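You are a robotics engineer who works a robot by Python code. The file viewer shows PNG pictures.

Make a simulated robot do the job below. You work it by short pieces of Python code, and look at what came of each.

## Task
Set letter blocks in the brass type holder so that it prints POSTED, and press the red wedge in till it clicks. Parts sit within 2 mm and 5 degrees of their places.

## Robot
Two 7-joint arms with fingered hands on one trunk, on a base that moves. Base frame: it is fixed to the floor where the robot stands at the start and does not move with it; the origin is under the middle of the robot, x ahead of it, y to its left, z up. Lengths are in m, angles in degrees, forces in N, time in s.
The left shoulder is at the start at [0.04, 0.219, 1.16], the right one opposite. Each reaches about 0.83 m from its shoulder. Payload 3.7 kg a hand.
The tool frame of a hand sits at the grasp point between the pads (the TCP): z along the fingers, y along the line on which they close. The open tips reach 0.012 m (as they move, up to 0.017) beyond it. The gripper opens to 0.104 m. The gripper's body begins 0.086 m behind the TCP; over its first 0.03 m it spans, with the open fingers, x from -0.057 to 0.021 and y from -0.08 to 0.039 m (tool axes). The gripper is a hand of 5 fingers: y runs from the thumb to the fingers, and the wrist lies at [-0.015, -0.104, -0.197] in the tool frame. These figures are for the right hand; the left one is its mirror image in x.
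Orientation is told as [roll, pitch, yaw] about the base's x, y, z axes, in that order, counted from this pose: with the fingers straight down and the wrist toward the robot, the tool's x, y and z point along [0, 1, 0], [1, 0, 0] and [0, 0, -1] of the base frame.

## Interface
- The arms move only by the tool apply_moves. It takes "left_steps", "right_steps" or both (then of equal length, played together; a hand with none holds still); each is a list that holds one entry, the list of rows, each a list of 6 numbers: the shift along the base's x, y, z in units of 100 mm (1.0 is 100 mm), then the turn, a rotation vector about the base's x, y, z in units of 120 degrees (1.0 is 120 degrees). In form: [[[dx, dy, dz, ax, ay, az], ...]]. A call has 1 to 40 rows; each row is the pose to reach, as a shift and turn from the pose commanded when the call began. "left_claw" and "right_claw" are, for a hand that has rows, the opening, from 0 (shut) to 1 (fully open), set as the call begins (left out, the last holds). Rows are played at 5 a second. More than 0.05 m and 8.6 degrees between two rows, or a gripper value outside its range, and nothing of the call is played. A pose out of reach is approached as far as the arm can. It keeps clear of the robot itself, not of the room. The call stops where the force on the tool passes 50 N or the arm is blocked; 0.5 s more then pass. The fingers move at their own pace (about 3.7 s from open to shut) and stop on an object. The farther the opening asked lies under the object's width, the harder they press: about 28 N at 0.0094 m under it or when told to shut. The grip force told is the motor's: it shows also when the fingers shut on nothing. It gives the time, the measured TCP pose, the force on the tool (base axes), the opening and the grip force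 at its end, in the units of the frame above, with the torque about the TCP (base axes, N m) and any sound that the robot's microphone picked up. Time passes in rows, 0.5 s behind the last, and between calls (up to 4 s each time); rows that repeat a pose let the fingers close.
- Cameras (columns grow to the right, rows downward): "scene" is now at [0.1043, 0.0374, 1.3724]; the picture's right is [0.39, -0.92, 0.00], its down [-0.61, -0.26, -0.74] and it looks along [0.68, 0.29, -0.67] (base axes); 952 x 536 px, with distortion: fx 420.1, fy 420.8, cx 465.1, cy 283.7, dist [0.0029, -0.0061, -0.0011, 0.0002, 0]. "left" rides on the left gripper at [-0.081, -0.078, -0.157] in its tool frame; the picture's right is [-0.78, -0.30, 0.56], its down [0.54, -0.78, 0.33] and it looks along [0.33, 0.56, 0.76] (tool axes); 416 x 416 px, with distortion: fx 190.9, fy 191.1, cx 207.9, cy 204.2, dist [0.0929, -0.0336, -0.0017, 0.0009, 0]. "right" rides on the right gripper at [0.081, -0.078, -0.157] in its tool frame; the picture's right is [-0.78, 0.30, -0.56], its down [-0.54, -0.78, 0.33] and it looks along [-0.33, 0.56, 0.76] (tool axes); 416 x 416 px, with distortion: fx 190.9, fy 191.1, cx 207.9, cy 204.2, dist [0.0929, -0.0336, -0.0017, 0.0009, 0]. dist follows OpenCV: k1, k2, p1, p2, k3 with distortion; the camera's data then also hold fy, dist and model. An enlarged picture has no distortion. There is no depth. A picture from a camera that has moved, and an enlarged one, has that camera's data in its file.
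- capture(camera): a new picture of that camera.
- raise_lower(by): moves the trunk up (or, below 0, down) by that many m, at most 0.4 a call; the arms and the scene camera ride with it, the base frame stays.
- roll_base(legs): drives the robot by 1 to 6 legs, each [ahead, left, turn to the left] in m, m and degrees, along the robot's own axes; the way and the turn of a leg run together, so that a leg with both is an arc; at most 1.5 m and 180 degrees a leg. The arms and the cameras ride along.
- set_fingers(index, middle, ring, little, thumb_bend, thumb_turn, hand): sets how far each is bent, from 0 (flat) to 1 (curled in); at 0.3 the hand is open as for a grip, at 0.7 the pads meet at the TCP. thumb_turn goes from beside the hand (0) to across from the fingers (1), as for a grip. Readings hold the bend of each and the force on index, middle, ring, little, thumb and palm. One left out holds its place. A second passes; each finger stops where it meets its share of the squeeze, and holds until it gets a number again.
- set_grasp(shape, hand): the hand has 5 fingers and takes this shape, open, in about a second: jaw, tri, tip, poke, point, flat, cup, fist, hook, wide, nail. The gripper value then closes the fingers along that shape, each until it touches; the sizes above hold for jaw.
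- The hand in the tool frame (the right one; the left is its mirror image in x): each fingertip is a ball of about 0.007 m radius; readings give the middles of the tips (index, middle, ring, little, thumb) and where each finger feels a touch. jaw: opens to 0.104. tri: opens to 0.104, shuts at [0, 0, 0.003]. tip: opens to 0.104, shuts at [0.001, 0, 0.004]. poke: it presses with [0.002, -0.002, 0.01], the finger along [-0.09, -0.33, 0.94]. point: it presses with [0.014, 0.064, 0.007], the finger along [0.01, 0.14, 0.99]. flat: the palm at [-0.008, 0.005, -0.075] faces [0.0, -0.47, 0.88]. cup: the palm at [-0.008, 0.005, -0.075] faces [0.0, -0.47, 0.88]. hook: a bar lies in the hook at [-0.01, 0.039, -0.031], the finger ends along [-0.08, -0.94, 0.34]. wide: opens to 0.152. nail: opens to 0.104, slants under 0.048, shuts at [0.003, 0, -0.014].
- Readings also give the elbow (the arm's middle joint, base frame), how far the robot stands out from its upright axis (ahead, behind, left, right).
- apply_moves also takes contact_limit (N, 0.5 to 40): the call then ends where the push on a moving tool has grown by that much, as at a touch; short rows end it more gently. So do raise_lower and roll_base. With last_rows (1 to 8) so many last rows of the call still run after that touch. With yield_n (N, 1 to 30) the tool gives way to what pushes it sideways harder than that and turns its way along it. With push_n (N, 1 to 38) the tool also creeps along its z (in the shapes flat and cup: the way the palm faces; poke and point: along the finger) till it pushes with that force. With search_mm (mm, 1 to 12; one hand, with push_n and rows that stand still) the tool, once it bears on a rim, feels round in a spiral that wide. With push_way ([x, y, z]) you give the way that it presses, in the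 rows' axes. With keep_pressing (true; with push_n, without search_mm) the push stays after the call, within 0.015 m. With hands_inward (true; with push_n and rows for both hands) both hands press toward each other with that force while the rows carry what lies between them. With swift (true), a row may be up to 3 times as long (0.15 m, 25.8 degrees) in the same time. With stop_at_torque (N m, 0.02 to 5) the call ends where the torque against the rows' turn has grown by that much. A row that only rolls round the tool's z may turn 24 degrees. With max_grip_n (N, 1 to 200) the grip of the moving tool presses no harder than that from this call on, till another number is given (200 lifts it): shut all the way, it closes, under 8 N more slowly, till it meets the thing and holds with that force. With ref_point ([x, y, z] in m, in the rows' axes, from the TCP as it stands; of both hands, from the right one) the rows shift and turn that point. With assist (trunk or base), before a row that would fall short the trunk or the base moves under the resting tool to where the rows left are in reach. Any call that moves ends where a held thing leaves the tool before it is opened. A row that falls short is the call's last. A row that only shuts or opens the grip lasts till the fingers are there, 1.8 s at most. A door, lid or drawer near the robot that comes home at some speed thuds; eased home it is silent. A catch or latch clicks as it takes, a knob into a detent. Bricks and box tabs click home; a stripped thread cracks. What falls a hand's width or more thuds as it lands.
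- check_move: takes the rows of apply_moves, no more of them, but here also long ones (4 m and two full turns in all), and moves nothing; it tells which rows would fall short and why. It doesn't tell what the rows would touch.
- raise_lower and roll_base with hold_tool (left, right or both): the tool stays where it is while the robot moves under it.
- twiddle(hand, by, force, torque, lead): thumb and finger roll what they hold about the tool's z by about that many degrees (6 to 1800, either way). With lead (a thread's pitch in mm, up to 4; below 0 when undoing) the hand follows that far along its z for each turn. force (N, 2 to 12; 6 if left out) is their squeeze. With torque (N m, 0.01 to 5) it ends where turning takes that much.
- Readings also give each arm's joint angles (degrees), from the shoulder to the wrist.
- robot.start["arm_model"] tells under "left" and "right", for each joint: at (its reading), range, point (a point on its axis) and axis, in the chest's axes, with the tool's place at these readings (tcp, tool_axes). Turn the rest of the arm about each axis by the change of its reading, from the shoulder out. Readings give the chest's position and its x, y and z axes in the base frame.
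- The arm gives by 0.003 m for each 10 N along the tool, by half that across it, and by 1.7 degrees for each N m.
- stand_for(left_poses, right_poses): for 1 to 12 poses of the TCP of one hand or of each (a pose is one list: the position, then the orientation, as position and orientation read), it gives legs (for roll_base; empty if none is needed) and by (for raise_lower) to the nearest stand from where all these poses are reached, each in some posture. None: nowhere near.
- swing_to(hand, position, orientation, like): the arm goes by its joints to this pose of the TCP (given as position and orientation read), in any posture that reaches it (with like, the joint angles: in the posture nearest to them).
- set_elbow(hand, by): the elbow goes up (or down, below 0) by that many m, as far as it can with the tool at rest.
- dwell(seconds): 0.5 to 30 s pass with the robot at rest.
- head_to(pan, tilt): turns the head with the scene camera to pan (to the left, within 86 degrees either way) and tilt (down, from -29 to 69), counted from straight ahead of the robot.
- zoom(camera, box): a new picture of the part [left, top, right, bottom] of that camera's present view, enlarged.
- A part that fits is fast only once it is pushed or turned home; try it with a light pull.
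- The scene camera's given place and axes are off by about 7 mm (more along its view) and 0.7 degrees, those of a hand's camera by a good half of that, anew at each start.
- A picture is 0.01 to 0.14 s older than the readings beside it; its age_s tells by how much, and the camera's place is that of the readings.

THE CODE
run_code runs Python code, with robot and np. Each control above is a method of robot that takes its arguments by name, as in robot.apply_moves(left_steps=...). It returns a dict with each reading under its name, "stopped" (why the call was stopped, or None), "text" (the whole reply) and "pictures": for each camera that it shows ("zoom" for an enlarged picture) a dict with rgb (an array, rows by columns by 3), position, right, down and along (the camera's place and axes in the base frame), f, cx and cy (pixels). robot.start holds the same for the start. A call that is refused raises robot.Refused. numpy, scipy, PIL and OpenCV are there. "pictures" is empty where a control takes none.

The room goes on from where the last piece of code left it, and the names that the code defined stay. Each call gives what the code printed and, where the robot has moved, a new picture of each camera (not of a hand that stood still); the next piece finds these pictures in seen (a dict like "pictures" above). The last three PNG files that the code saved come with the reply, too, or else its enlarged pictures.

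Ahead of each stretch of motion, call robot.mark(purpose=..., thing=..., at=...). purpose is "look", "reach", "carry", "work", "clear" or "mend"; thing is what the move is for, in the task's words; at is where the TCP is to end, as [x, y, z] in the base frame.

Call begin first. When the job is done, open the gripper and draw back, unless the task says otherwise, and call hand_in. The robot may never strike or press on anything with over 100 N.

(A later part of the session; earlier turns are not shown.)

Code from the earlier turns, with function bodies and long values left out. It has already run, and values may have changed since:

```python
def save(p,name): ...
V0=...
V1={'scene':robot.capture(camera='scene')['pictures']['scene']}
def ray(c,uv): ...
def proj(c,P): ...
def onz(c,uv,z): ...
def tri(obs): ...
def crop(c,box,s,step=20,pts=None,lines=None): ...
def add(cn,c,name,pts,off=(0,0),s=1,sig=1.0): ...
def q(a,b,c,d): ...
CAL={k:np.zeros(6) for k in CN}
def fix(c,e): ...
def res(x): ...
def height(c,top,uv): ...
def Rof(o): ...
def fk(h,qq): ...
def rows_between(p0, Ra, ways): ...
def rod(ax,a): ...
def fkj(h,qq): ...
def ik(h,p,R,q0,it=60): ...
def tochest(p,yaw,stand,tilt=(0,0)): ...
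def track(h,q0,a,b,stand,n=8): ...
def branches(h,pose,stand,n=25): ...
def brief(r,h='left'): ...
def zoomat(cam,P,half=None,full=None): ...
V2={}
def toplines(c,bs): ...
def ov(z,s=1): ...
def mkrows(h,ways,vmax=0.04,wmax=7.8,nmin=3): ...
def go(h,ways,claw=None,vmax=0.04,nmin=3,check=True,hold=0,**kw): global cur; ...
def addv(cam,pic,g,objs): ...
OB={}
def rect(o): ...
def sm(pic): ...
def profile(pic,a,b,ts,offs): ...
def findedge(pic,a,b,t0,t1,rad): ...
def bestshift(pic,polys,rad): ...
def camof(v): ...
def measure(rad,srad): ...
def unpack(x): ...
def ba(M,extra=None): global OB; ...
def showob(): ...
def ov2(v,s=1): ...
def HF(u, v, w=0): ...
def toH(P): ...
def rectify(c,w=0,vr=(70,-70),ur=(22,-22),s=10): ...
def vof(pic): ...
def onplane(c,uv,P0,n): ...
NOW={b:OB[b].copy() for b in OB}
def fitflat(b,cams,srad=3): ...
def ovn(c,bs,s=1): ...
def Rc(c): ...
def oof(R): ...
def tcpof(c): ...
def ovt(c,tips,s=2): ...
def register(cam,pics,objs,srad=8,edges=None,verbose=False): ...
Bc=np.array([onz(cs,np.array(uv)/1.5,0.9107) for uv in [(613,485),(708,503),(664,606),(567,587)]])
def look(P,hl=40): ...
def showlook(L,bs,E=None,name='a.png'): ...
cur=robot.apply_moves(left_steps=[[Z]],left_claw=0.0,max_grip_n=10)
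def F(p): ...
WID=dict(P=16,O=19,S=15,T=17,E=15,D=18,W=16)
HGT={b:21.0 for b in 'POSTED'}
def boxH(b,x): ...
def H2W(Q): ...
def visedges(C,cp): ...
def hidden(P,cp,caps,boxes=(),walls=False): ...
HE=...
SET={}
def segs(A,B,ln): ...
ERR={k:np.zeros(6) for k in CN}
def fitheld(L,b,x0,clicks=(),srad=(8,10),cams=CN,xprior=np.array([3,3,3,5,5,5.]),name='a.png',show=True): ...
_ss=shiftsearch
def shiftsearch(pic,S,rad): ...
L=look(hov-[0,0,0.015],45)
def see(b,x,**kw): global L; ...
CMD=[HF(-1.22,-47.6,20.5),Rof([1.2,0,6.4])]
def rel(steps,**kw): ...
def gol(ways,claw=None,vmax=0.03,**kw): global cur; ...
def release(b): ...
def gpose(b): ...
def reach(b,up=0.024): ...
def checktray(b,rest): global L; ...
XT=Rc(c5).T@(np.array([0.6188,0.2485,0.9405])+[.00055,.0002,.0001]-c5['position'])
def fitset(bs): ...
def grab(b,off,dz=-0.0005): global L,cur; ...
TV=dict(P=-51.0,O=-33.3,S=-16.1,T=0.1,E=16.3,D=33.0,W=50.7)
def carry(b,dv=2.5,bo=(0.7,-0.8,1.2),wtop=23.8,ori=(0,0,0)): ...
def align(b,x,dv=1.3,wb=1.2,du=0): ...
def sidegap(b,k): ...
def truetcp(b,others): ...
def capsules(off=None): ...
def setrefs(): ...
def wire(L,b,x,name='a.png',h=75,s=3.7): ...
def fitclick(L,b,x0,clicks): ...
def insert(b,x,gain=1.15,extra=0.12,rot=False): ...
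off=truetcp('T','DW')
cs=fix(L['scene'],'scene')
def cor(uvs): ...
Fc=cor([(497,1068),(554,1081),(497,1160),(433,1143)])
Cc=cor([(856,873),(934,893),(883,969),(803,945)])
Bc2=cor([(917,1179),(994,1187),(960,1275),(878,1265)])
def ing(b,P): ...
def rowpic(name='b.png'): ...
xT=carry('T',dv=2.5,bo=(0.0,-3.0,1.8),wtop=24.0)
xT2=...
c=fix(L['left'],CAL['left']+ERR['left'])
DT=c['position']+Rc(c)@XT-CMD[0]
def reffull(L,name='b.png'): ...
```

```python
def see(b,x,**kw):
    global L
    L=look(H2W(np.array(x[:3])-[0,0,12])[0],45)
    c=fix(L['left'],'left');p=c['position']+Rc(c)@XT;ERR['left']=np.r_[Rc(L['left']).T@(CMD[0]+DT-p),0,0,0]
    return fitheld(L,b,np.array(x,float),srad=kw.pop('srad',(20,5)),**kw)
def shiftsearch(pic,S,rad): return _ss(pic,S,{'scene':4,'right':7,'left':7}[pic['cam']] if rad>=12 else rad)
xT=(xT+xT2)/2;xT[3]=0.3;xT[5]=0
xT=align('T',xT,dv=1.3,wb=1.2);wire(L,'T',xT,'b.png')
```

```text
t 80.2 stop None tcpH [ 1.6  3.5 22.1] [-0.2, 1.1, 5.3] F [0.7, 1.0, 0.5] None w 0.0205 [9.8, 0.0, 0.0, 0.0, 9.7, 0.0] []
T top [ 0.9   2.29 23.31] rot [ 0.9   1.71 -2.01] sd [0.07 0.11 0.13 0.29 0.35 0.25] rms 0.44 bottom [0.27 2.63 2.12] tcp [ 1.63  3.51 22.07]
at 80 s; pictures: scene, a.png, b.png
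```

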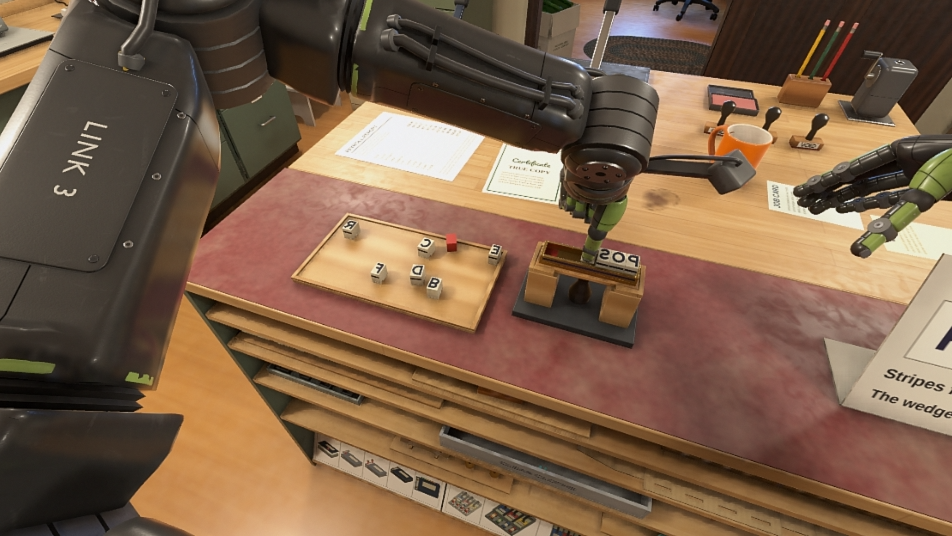

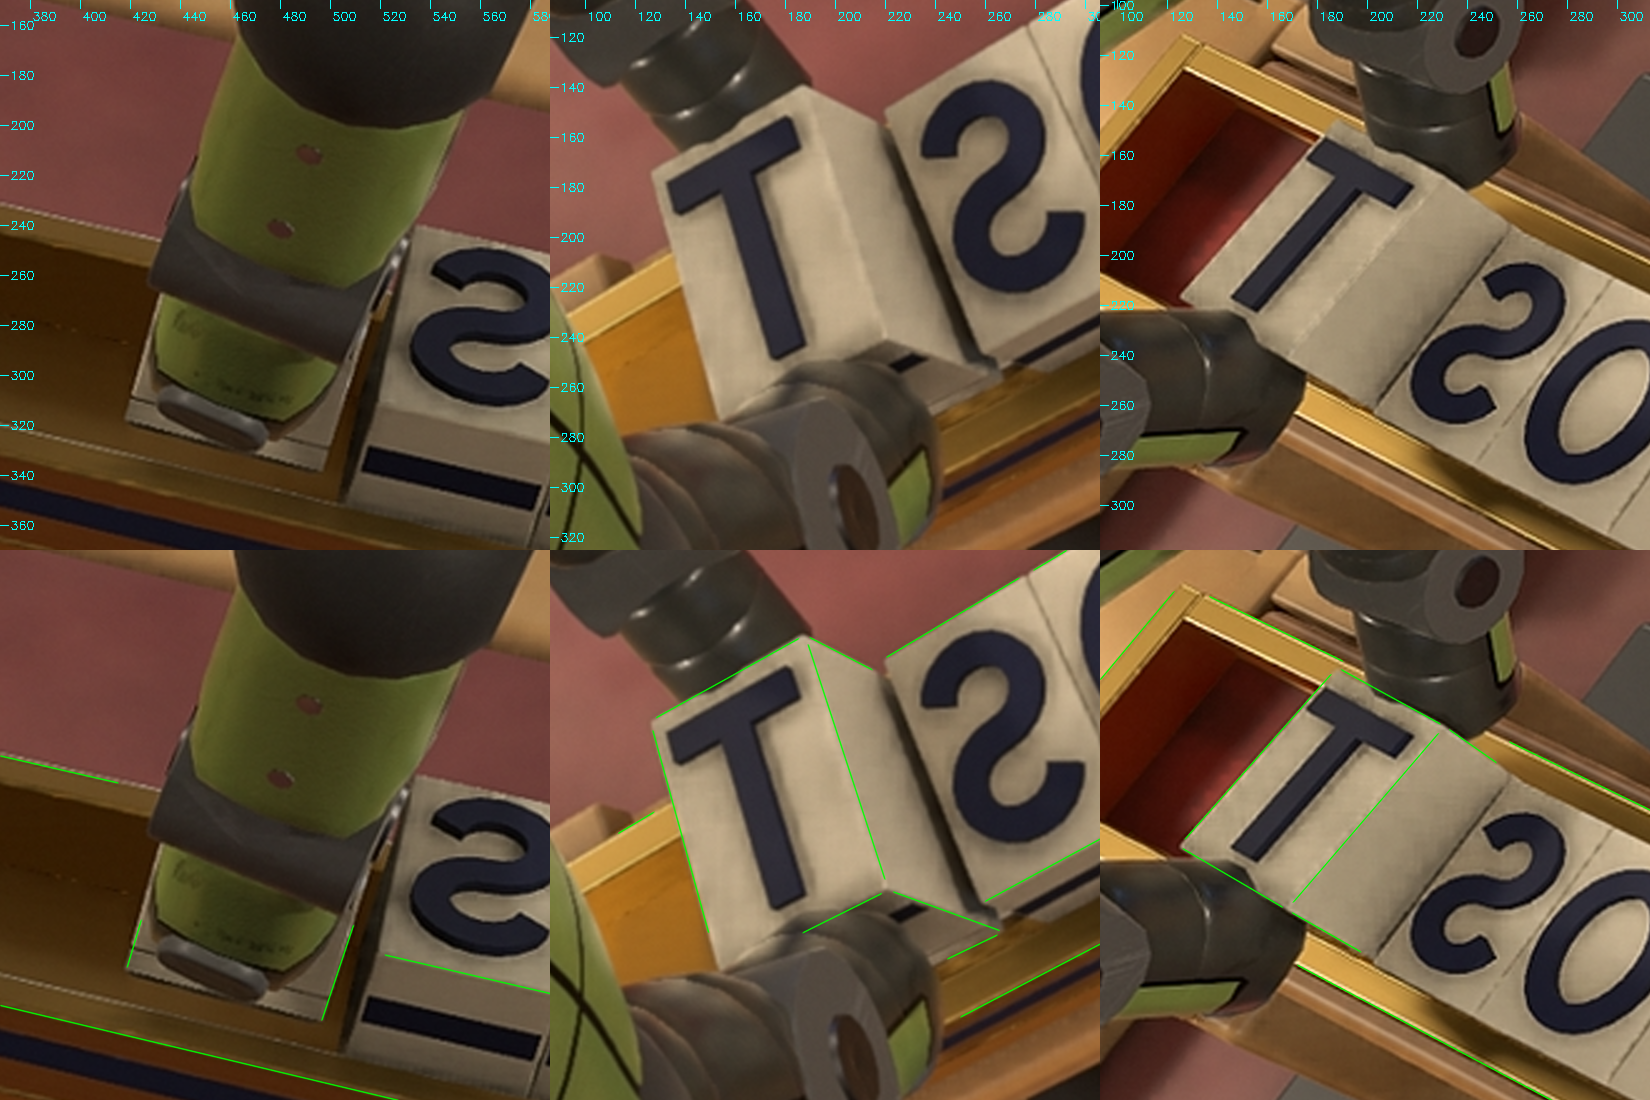

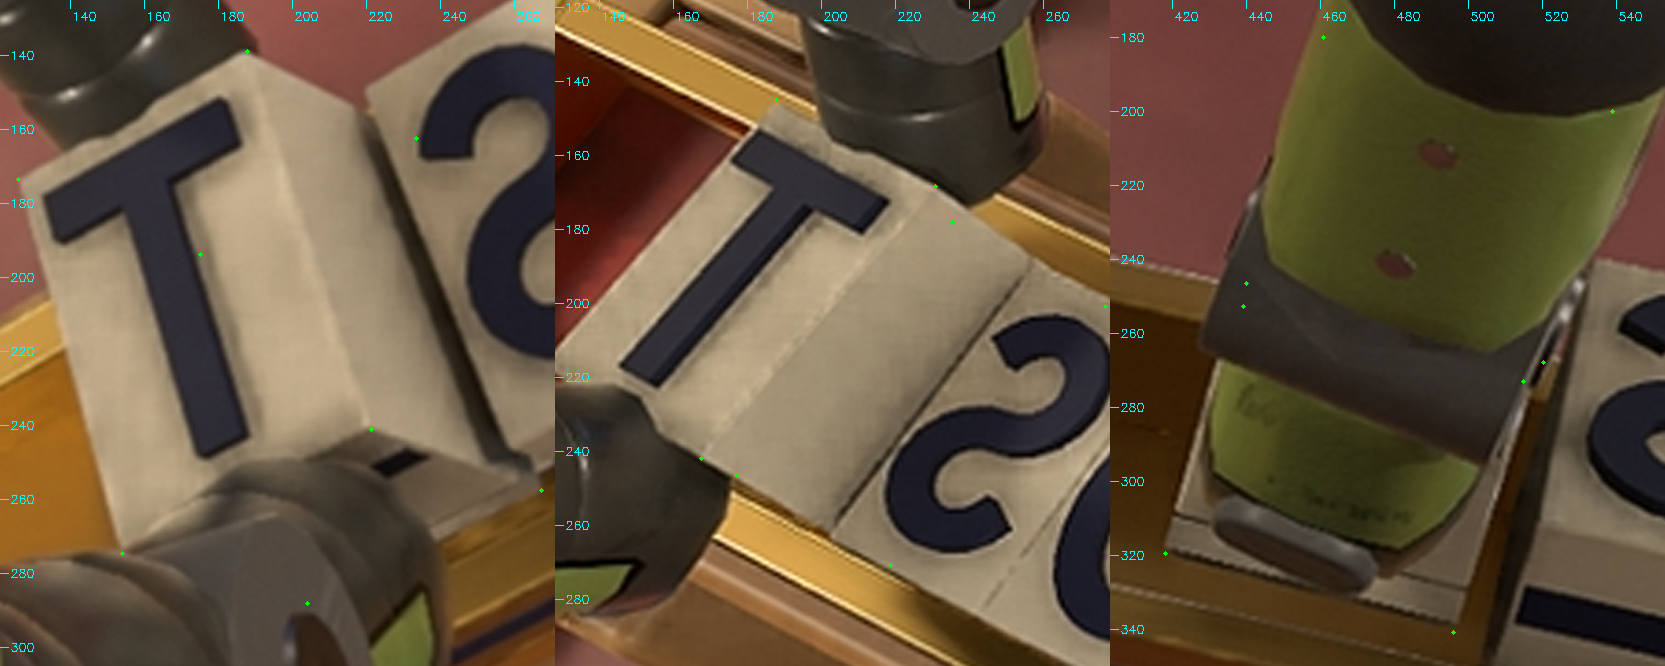

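```python
print(cur['left_fingertips'],cur.get('left_touch'),cur['left_grip_force'],cur['left_bend'])
xT2=fitclick(L,'T',xT,[('left',2,(121+247/3.7,125+52/3.7)),('left',3,(121+20/3.7,125+183/3.7)),('left',1,(121+370/3.7,125+428/3.7)),('left',5,(121+535/3.7,125+479/3.7)),
 ('right',3,(128+(777-555)/3.7,118+100/3.7)),('right',2,(128+(934-555)/3.7,118+187/3.7)),('right',1,(128+(702-555)/3.7,118+456/3.7)),
 ('scene',4,(403+55/3.7,170+548/3.7)),('scene',5,(403+347/3.7,170+622/3.7))])
xT=see('T',xT);wire(L,'T',xT,'b.png')
```

```text
[[0.0005, 0.0146, 0.0043], [0.008, -0.0016, -0.059], [0.0252, -0.0038, -0.0661], [0.0363, -0.005, -0.0707], [0.0009, -0.0179, 0.0019]] [[0.0001, 0.0109, 0.0042], None, None, None, [-0.0002, -0.0135, 0.0024]] 10.0 [0.63, 1.0, 1.0, 1.0, 0.61, 1.0]
T top [ 1.05  2.27 23.39] rot [ 0.61  0.6  -2.23] sd [0.1  0.13 0.14 0.38 0.46 0.32] bottom [0.83 2.5  2.2 ] res [-0.6 -0.5 -1.1 -1.7  0.3  0.4  1.4  1.4 -0.5 -1.1 -0.2 -1.1  0.3  0.2  0.7  0.4 -0.5  1.5] [-0.0529  0.1271 -0.2258]
T top [ 0.9   2.31 23.28] rot [ 0.83  1.71 -2.  ] sd [0.07 0.11 0.13 0.29 0.35 0.24] rms 0.44 bottom [0.27 2.63 2.1 ] tcp [ 1.63  3.51 22.07]
at 80 s; pictures: a.png, b.png
```

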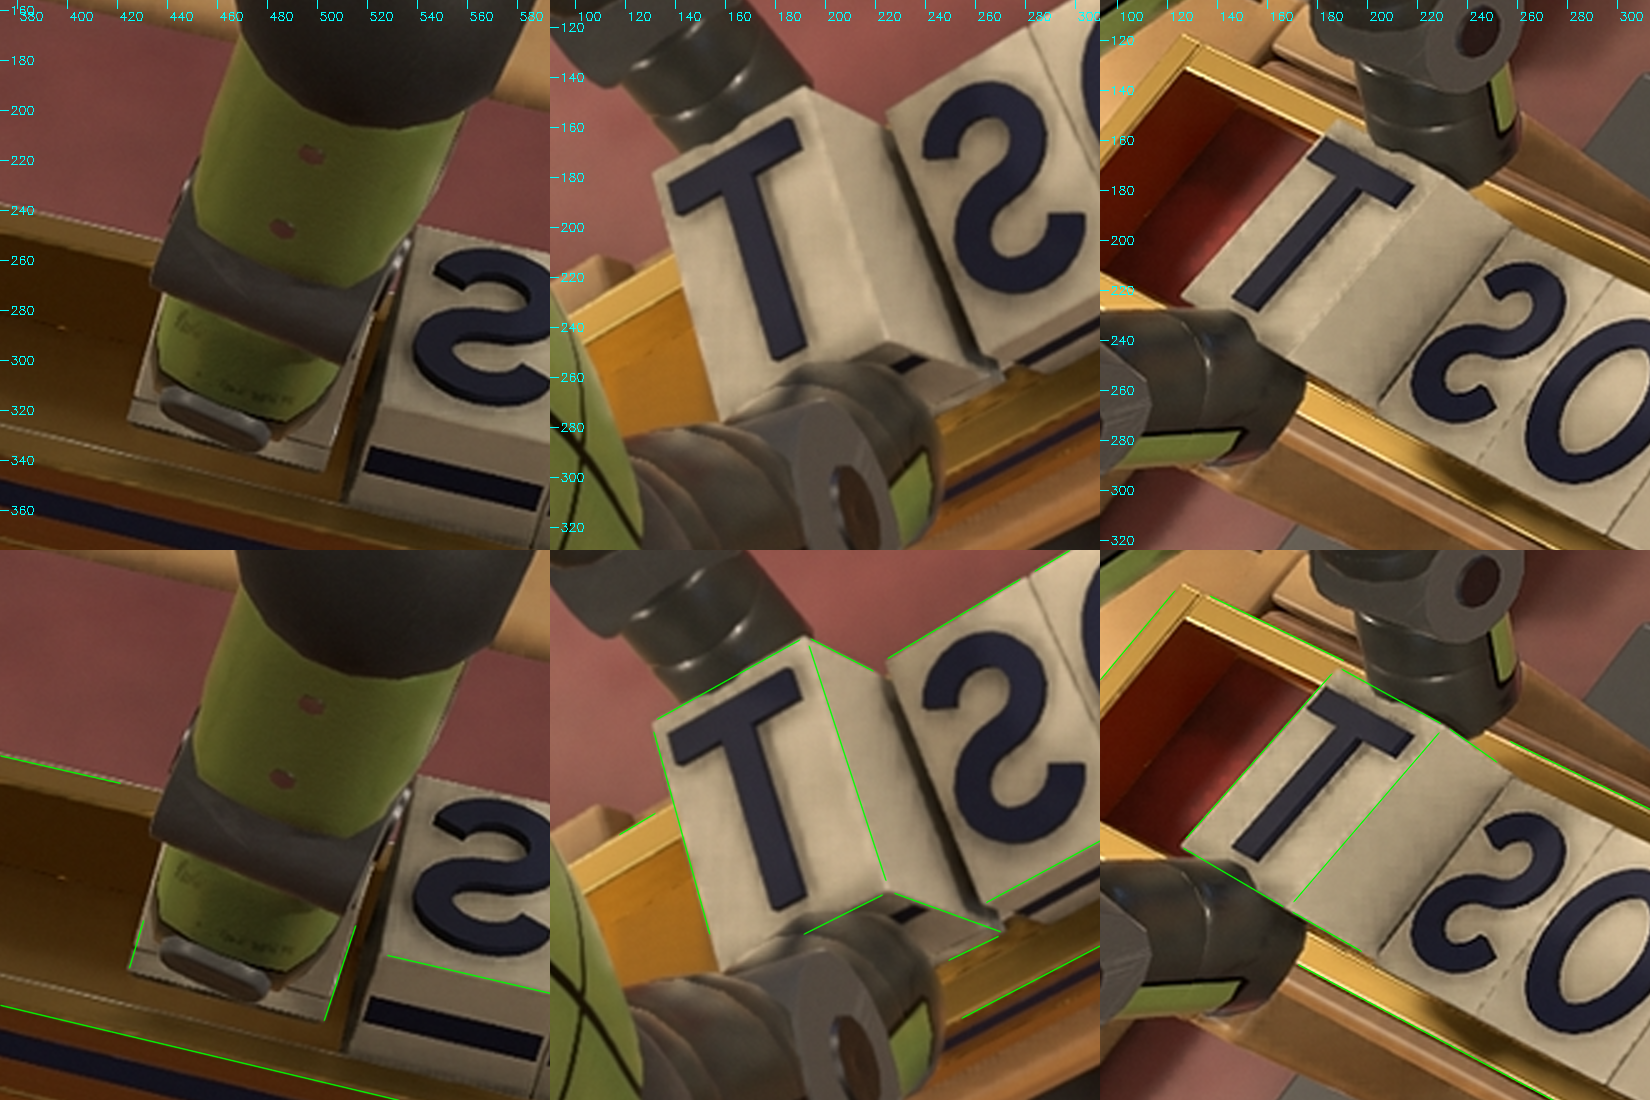

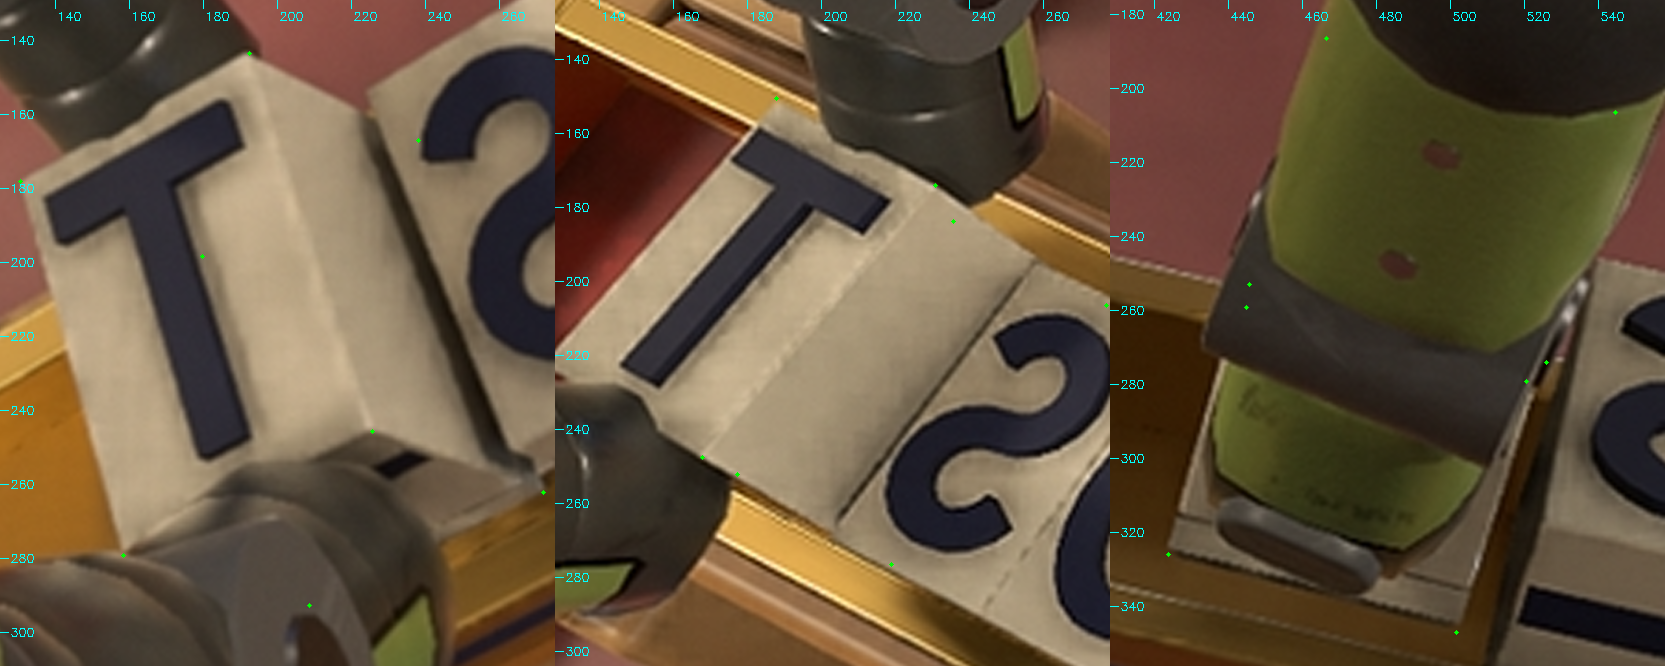

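```python
for b in 'POSTED': HGT[b]=20.9
xT=np.array([0.95,2.3,23.3,0.7,1.4,-2.1])
xT=align('T',xT,dv=1.4,wb=1.0);wire(L,'T',xT,'b.png');print(cur['left_fingertips'])
```

```text
t 81.0 stop None tcpH [ 0.6  4.5 20. ] [-1.0, 0.0, 7.2] F [-0.2, -0.6, -0.1] None w 0.0204 [9.7, 0.1, 0.0, 0.0, 9.7, 0.0] []
T top [ 0.36  1.97 21.58] rot [-0.16  0.26  0.64] sd [0.07 0.11 0.13 0.28 0.3  0.2 ] rms 0.59 bottom [0.27 1.91 0.68] tcp [ 0.62  4.51 19.97]
[[0.0005, 0.0146, 0.0043], [0.008, -0.0016, -0.059], [0.0252, -0.0038, -0.0661], [0.0363, -0.005, -0.0707], [-0.0003, -0.0177, 0.0019]]
at 81 s; pictures: scene, a.png, b.png
```

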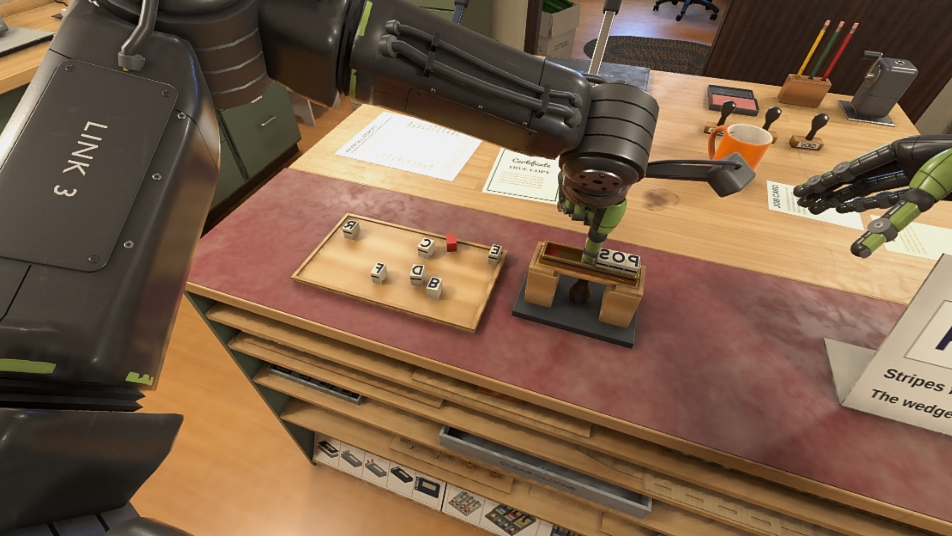

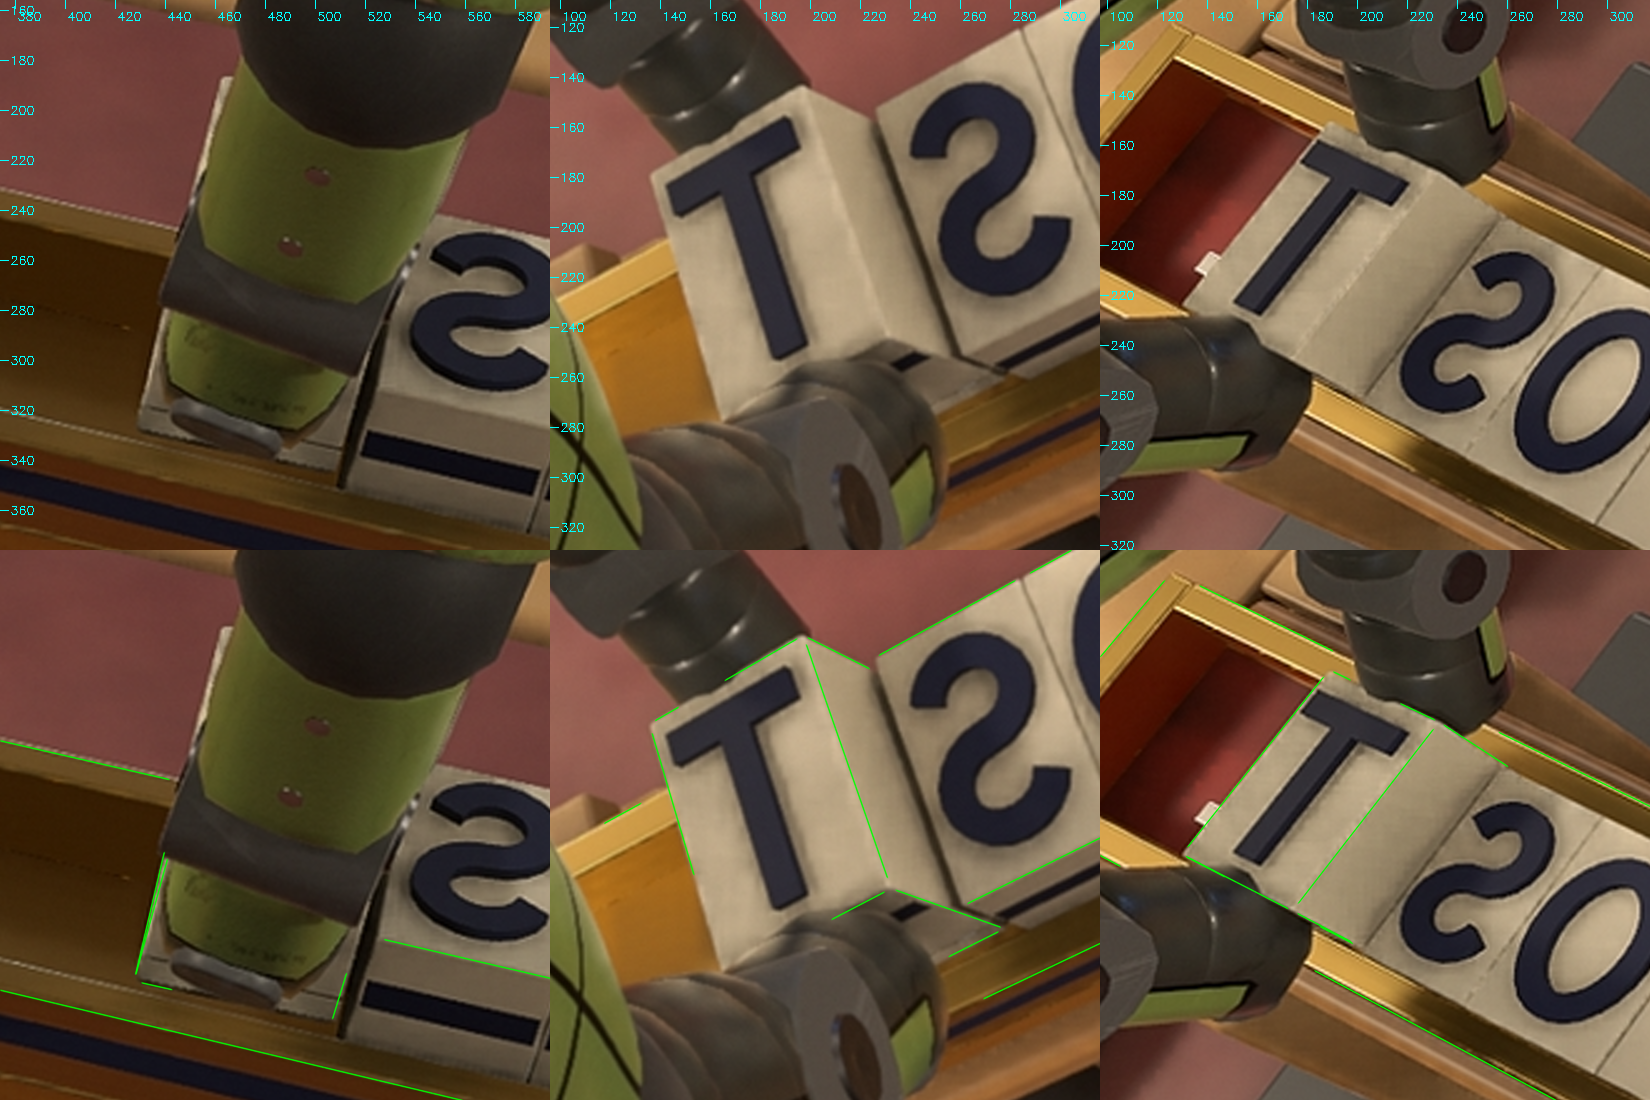

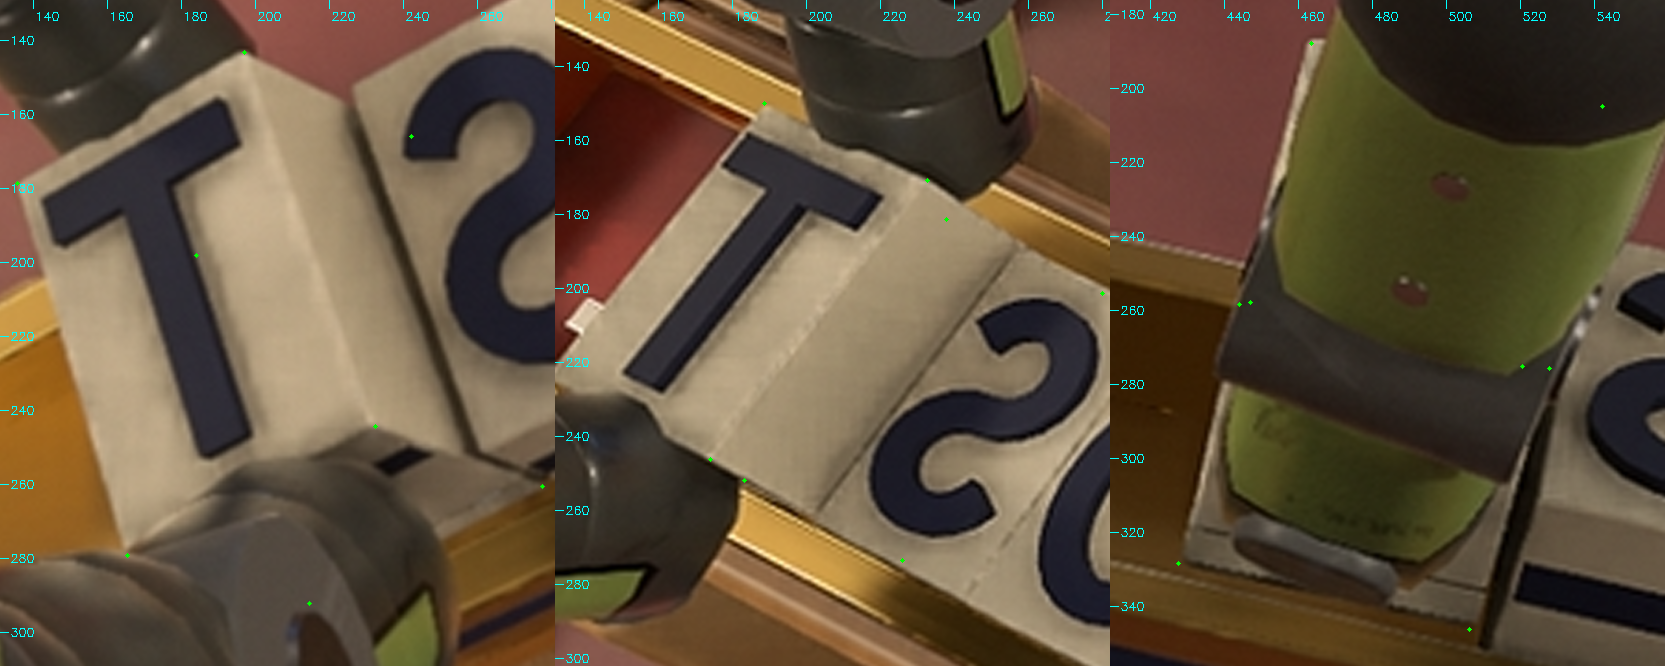

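```python
xT[0]+=0.08;xT[1]-=0.15;xT[2]+=0.15
xT=insert('T',xT)
```

```text
t 82.9 stop None tcpH [-0.1  2.2  8.9] [-1.0, 0.1, 7.1] F [0.4, 0.6, -0.4] None w 0.0204 [9.8, 0.0, 0.0, 0.1, 9.2, 0.0] []
T top [ 0.24  0.9  12.07] rot [-0.34  0.24  0.56] sd [0.06 0.13 0.14 0.32 0.32 0.25] rms 0.49 bottom [ 0.15  0.78 -8.83] tcp [-0.1   2.16  8.87]
at 83 s; pictures: scene, left, a.png
```

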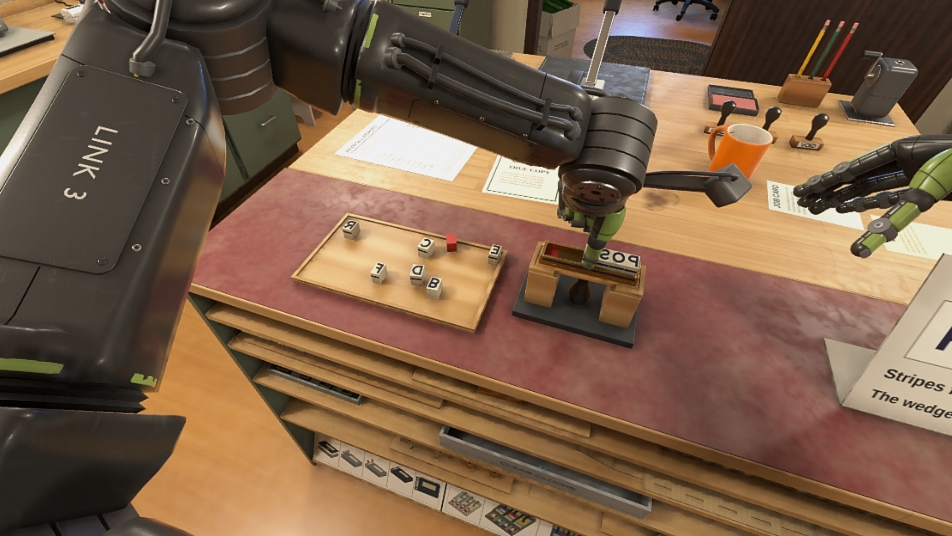

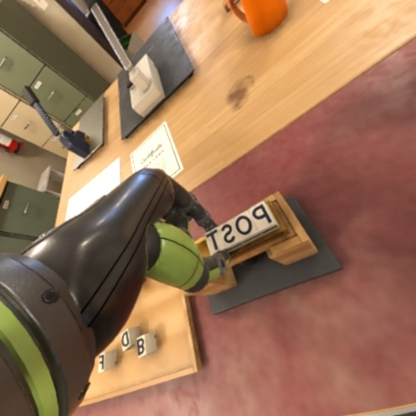

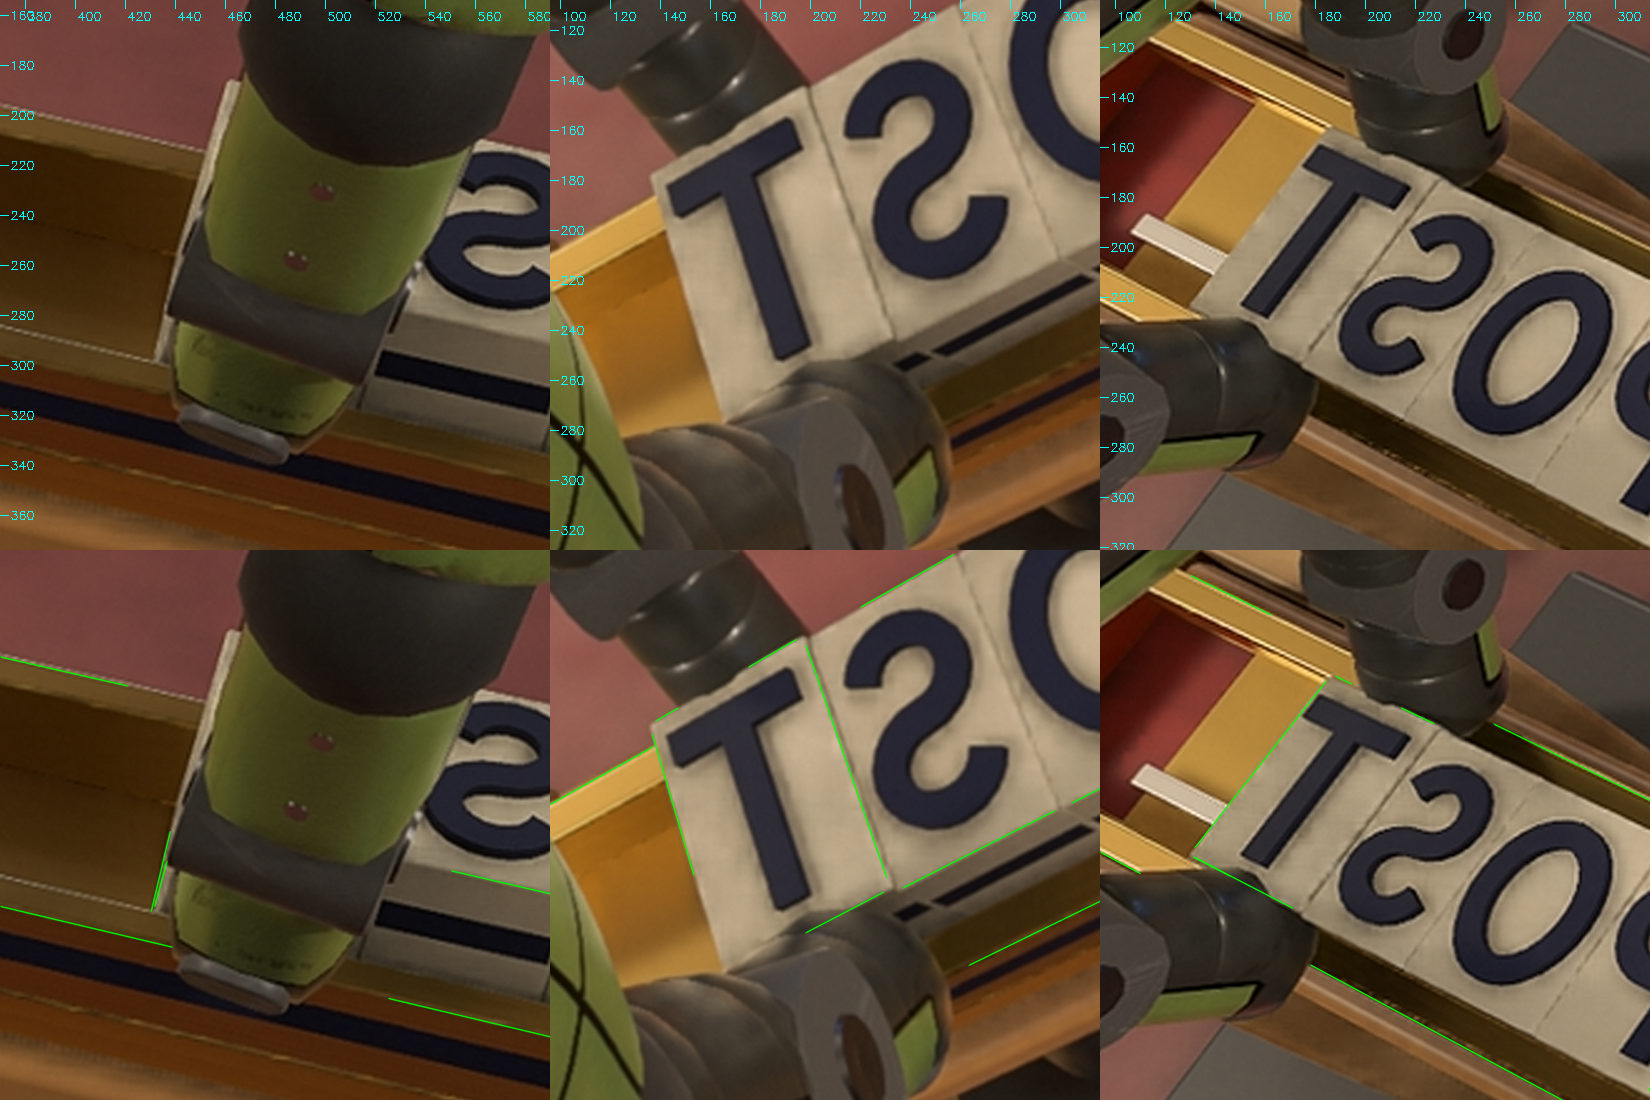

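```python
SET['T']=np.r_[xT[:2],12.35,0,0,xT[5]]
rim=tri([(camof(vof(p)),uv) for p,uv in [(V0['t1'],(923,216)),(V1['tray'],(888,107)),(V2['s_t'],(923,249)),(V1['r_a'],(379.5,246)),(V1['l_a'],(304.5,17.5))]]);print('rim corner',rim,ing('E',rim[0][None]))
release('T');reach('E')
checktray('E','EDW')
```

```text
rim corner (array([0.7052, 0.2017, 0.8931]), [0.22710045928045558, 0.25667576254424707, 0.08235521693906801, 0.0683160759935739, 0.036610873091428825]) [[23.9, -14.6]]
t 85.0 stop None tcpH [-0.1  1.3 32.7] [-1.1, 0.1, 7.3] F [0.5, -0.2, -0.3] None w 0.0348 [0.1, 0.0, 0.0, 0.1, 0.1, 0.0] []
t 87.5 stop None err mm [ 0.4  1.1 -0.8] [0.1, 0.1, 5.8] F [0.5, -0.3, 0.7] w 0.0348 [0.0, 0.0, 0.0, 0.0, 0.0, 0.0] [109.6, 34.7, -122.6, 97.6, 64.9, -52.2, 76.6]
scene [ 0.13 -0.38] 0.1 0.92
left [-1.68 -1.21] -0.03 0.11
right [ 0.17 -1.51] -1.45 0.55
at 87 s; pictures: scene, left, a.png
```

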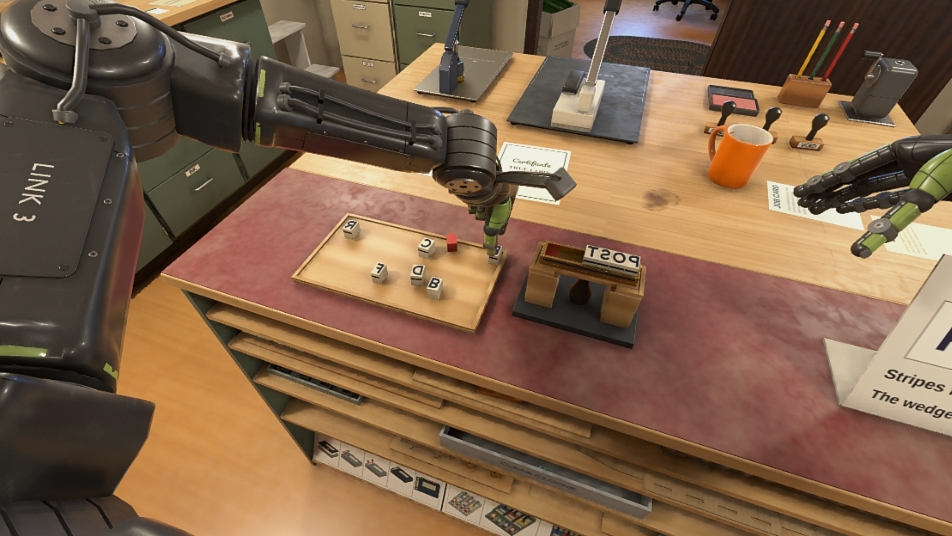

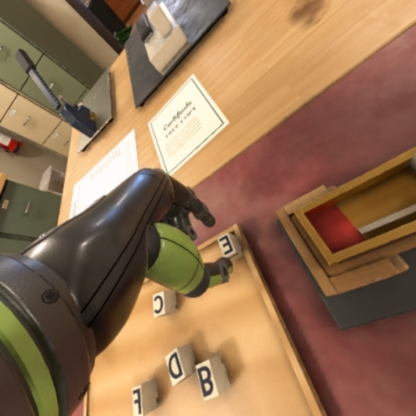

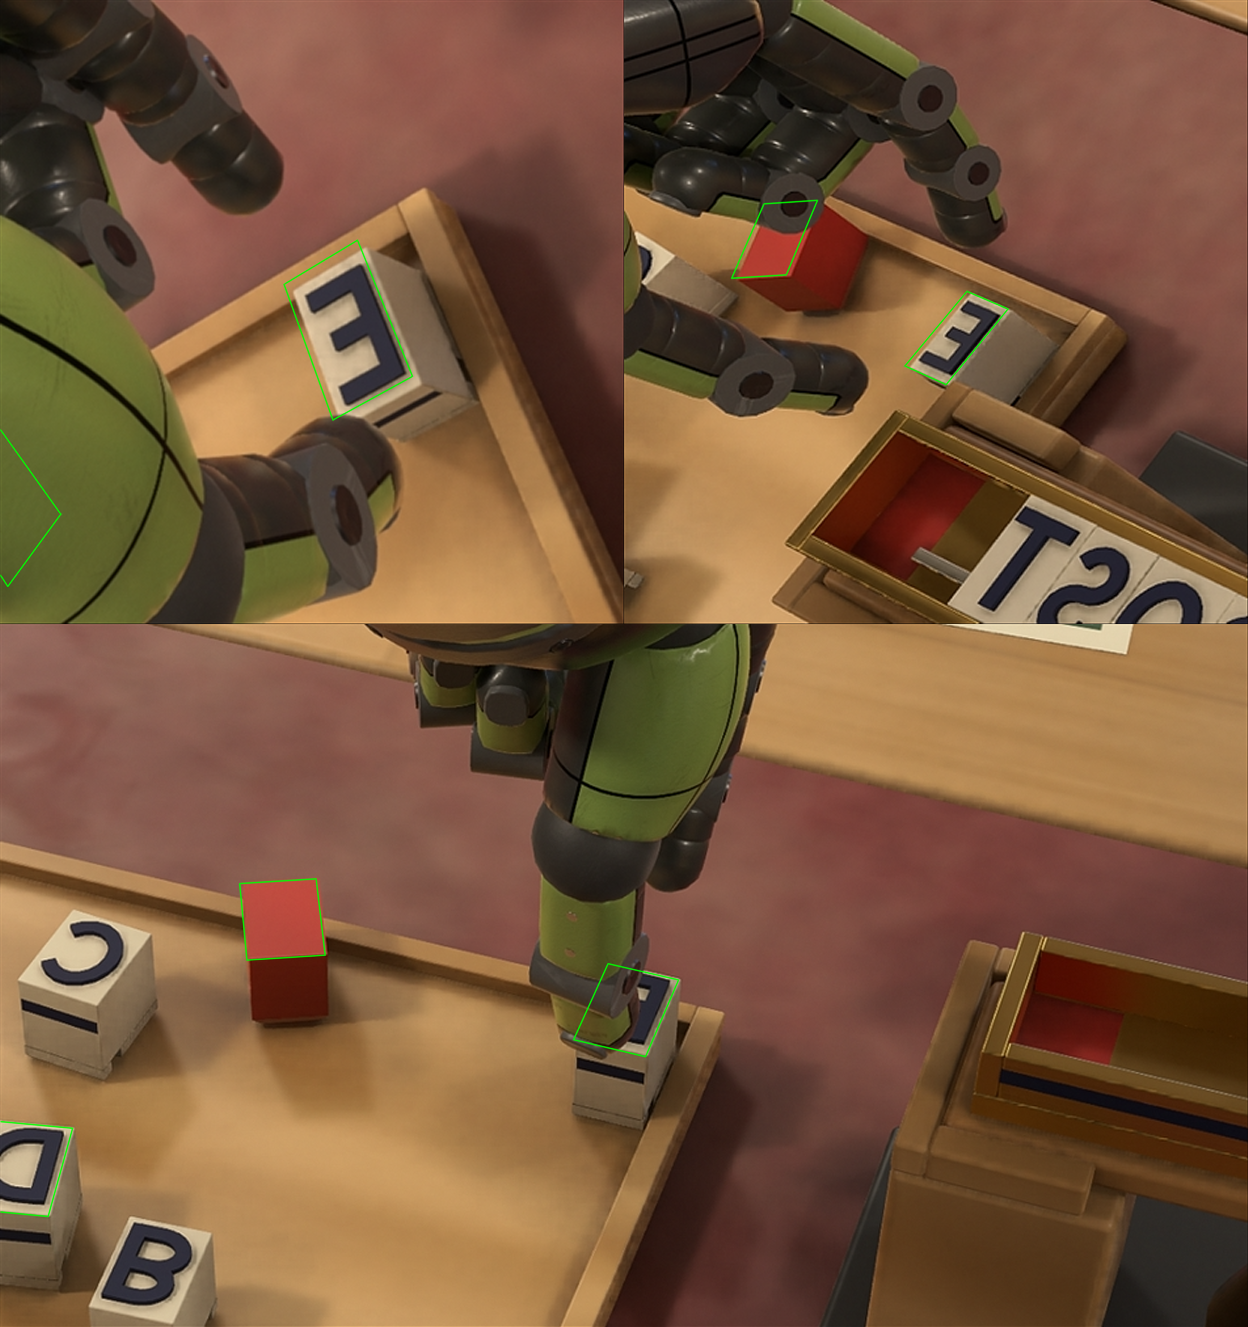

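```python
off=truetcp('E','D');rowpic()
assert np.abs(off).max()<0.0025
grab('E',off*[1,1,0.7],dz=-0.0008)
```

```text
left reg [-1.0681 -0.6587  0.8309] [ 0.0701 -0.086  -0.0416] 29 0.49640192852213977
['E', 'D'] true-CMD mm [ 0.19 -0.67  0.14] ori [ 0.14 -0.08  5.77] [0.   0.   5.95]
scene reg [ 0.0039 -0.1808  0.3585] [-0.0187 -0.0376  0.0128] 25 0.5775525231074515
t 88.8 stop None err mm [ 0.5 -0.5 -0.6] [0.1, 0.1, 5.8] F [0.5, 0.1, 0.4] w 0.0348 [0.1, 0.0, 0.0, 0.0, 0.1, 0.1] [106.5, 34.5, -122.9, 97.0, 61.3, -51.1, 78.8]
pre [2.1379 0.6827] 0.4748243988728832
90.3 None 0.018 [9.3, 0.0, 0.0, 0.0, 9.4, 0.1] [[-0.0004, 0.0113, 0.0039], None, None, None, [-0.0004, -0.0124, 0.0025]] [-0.3, -0.4, 0.1]
at 90 s; pictures: scene, left, b.png, a.png
```

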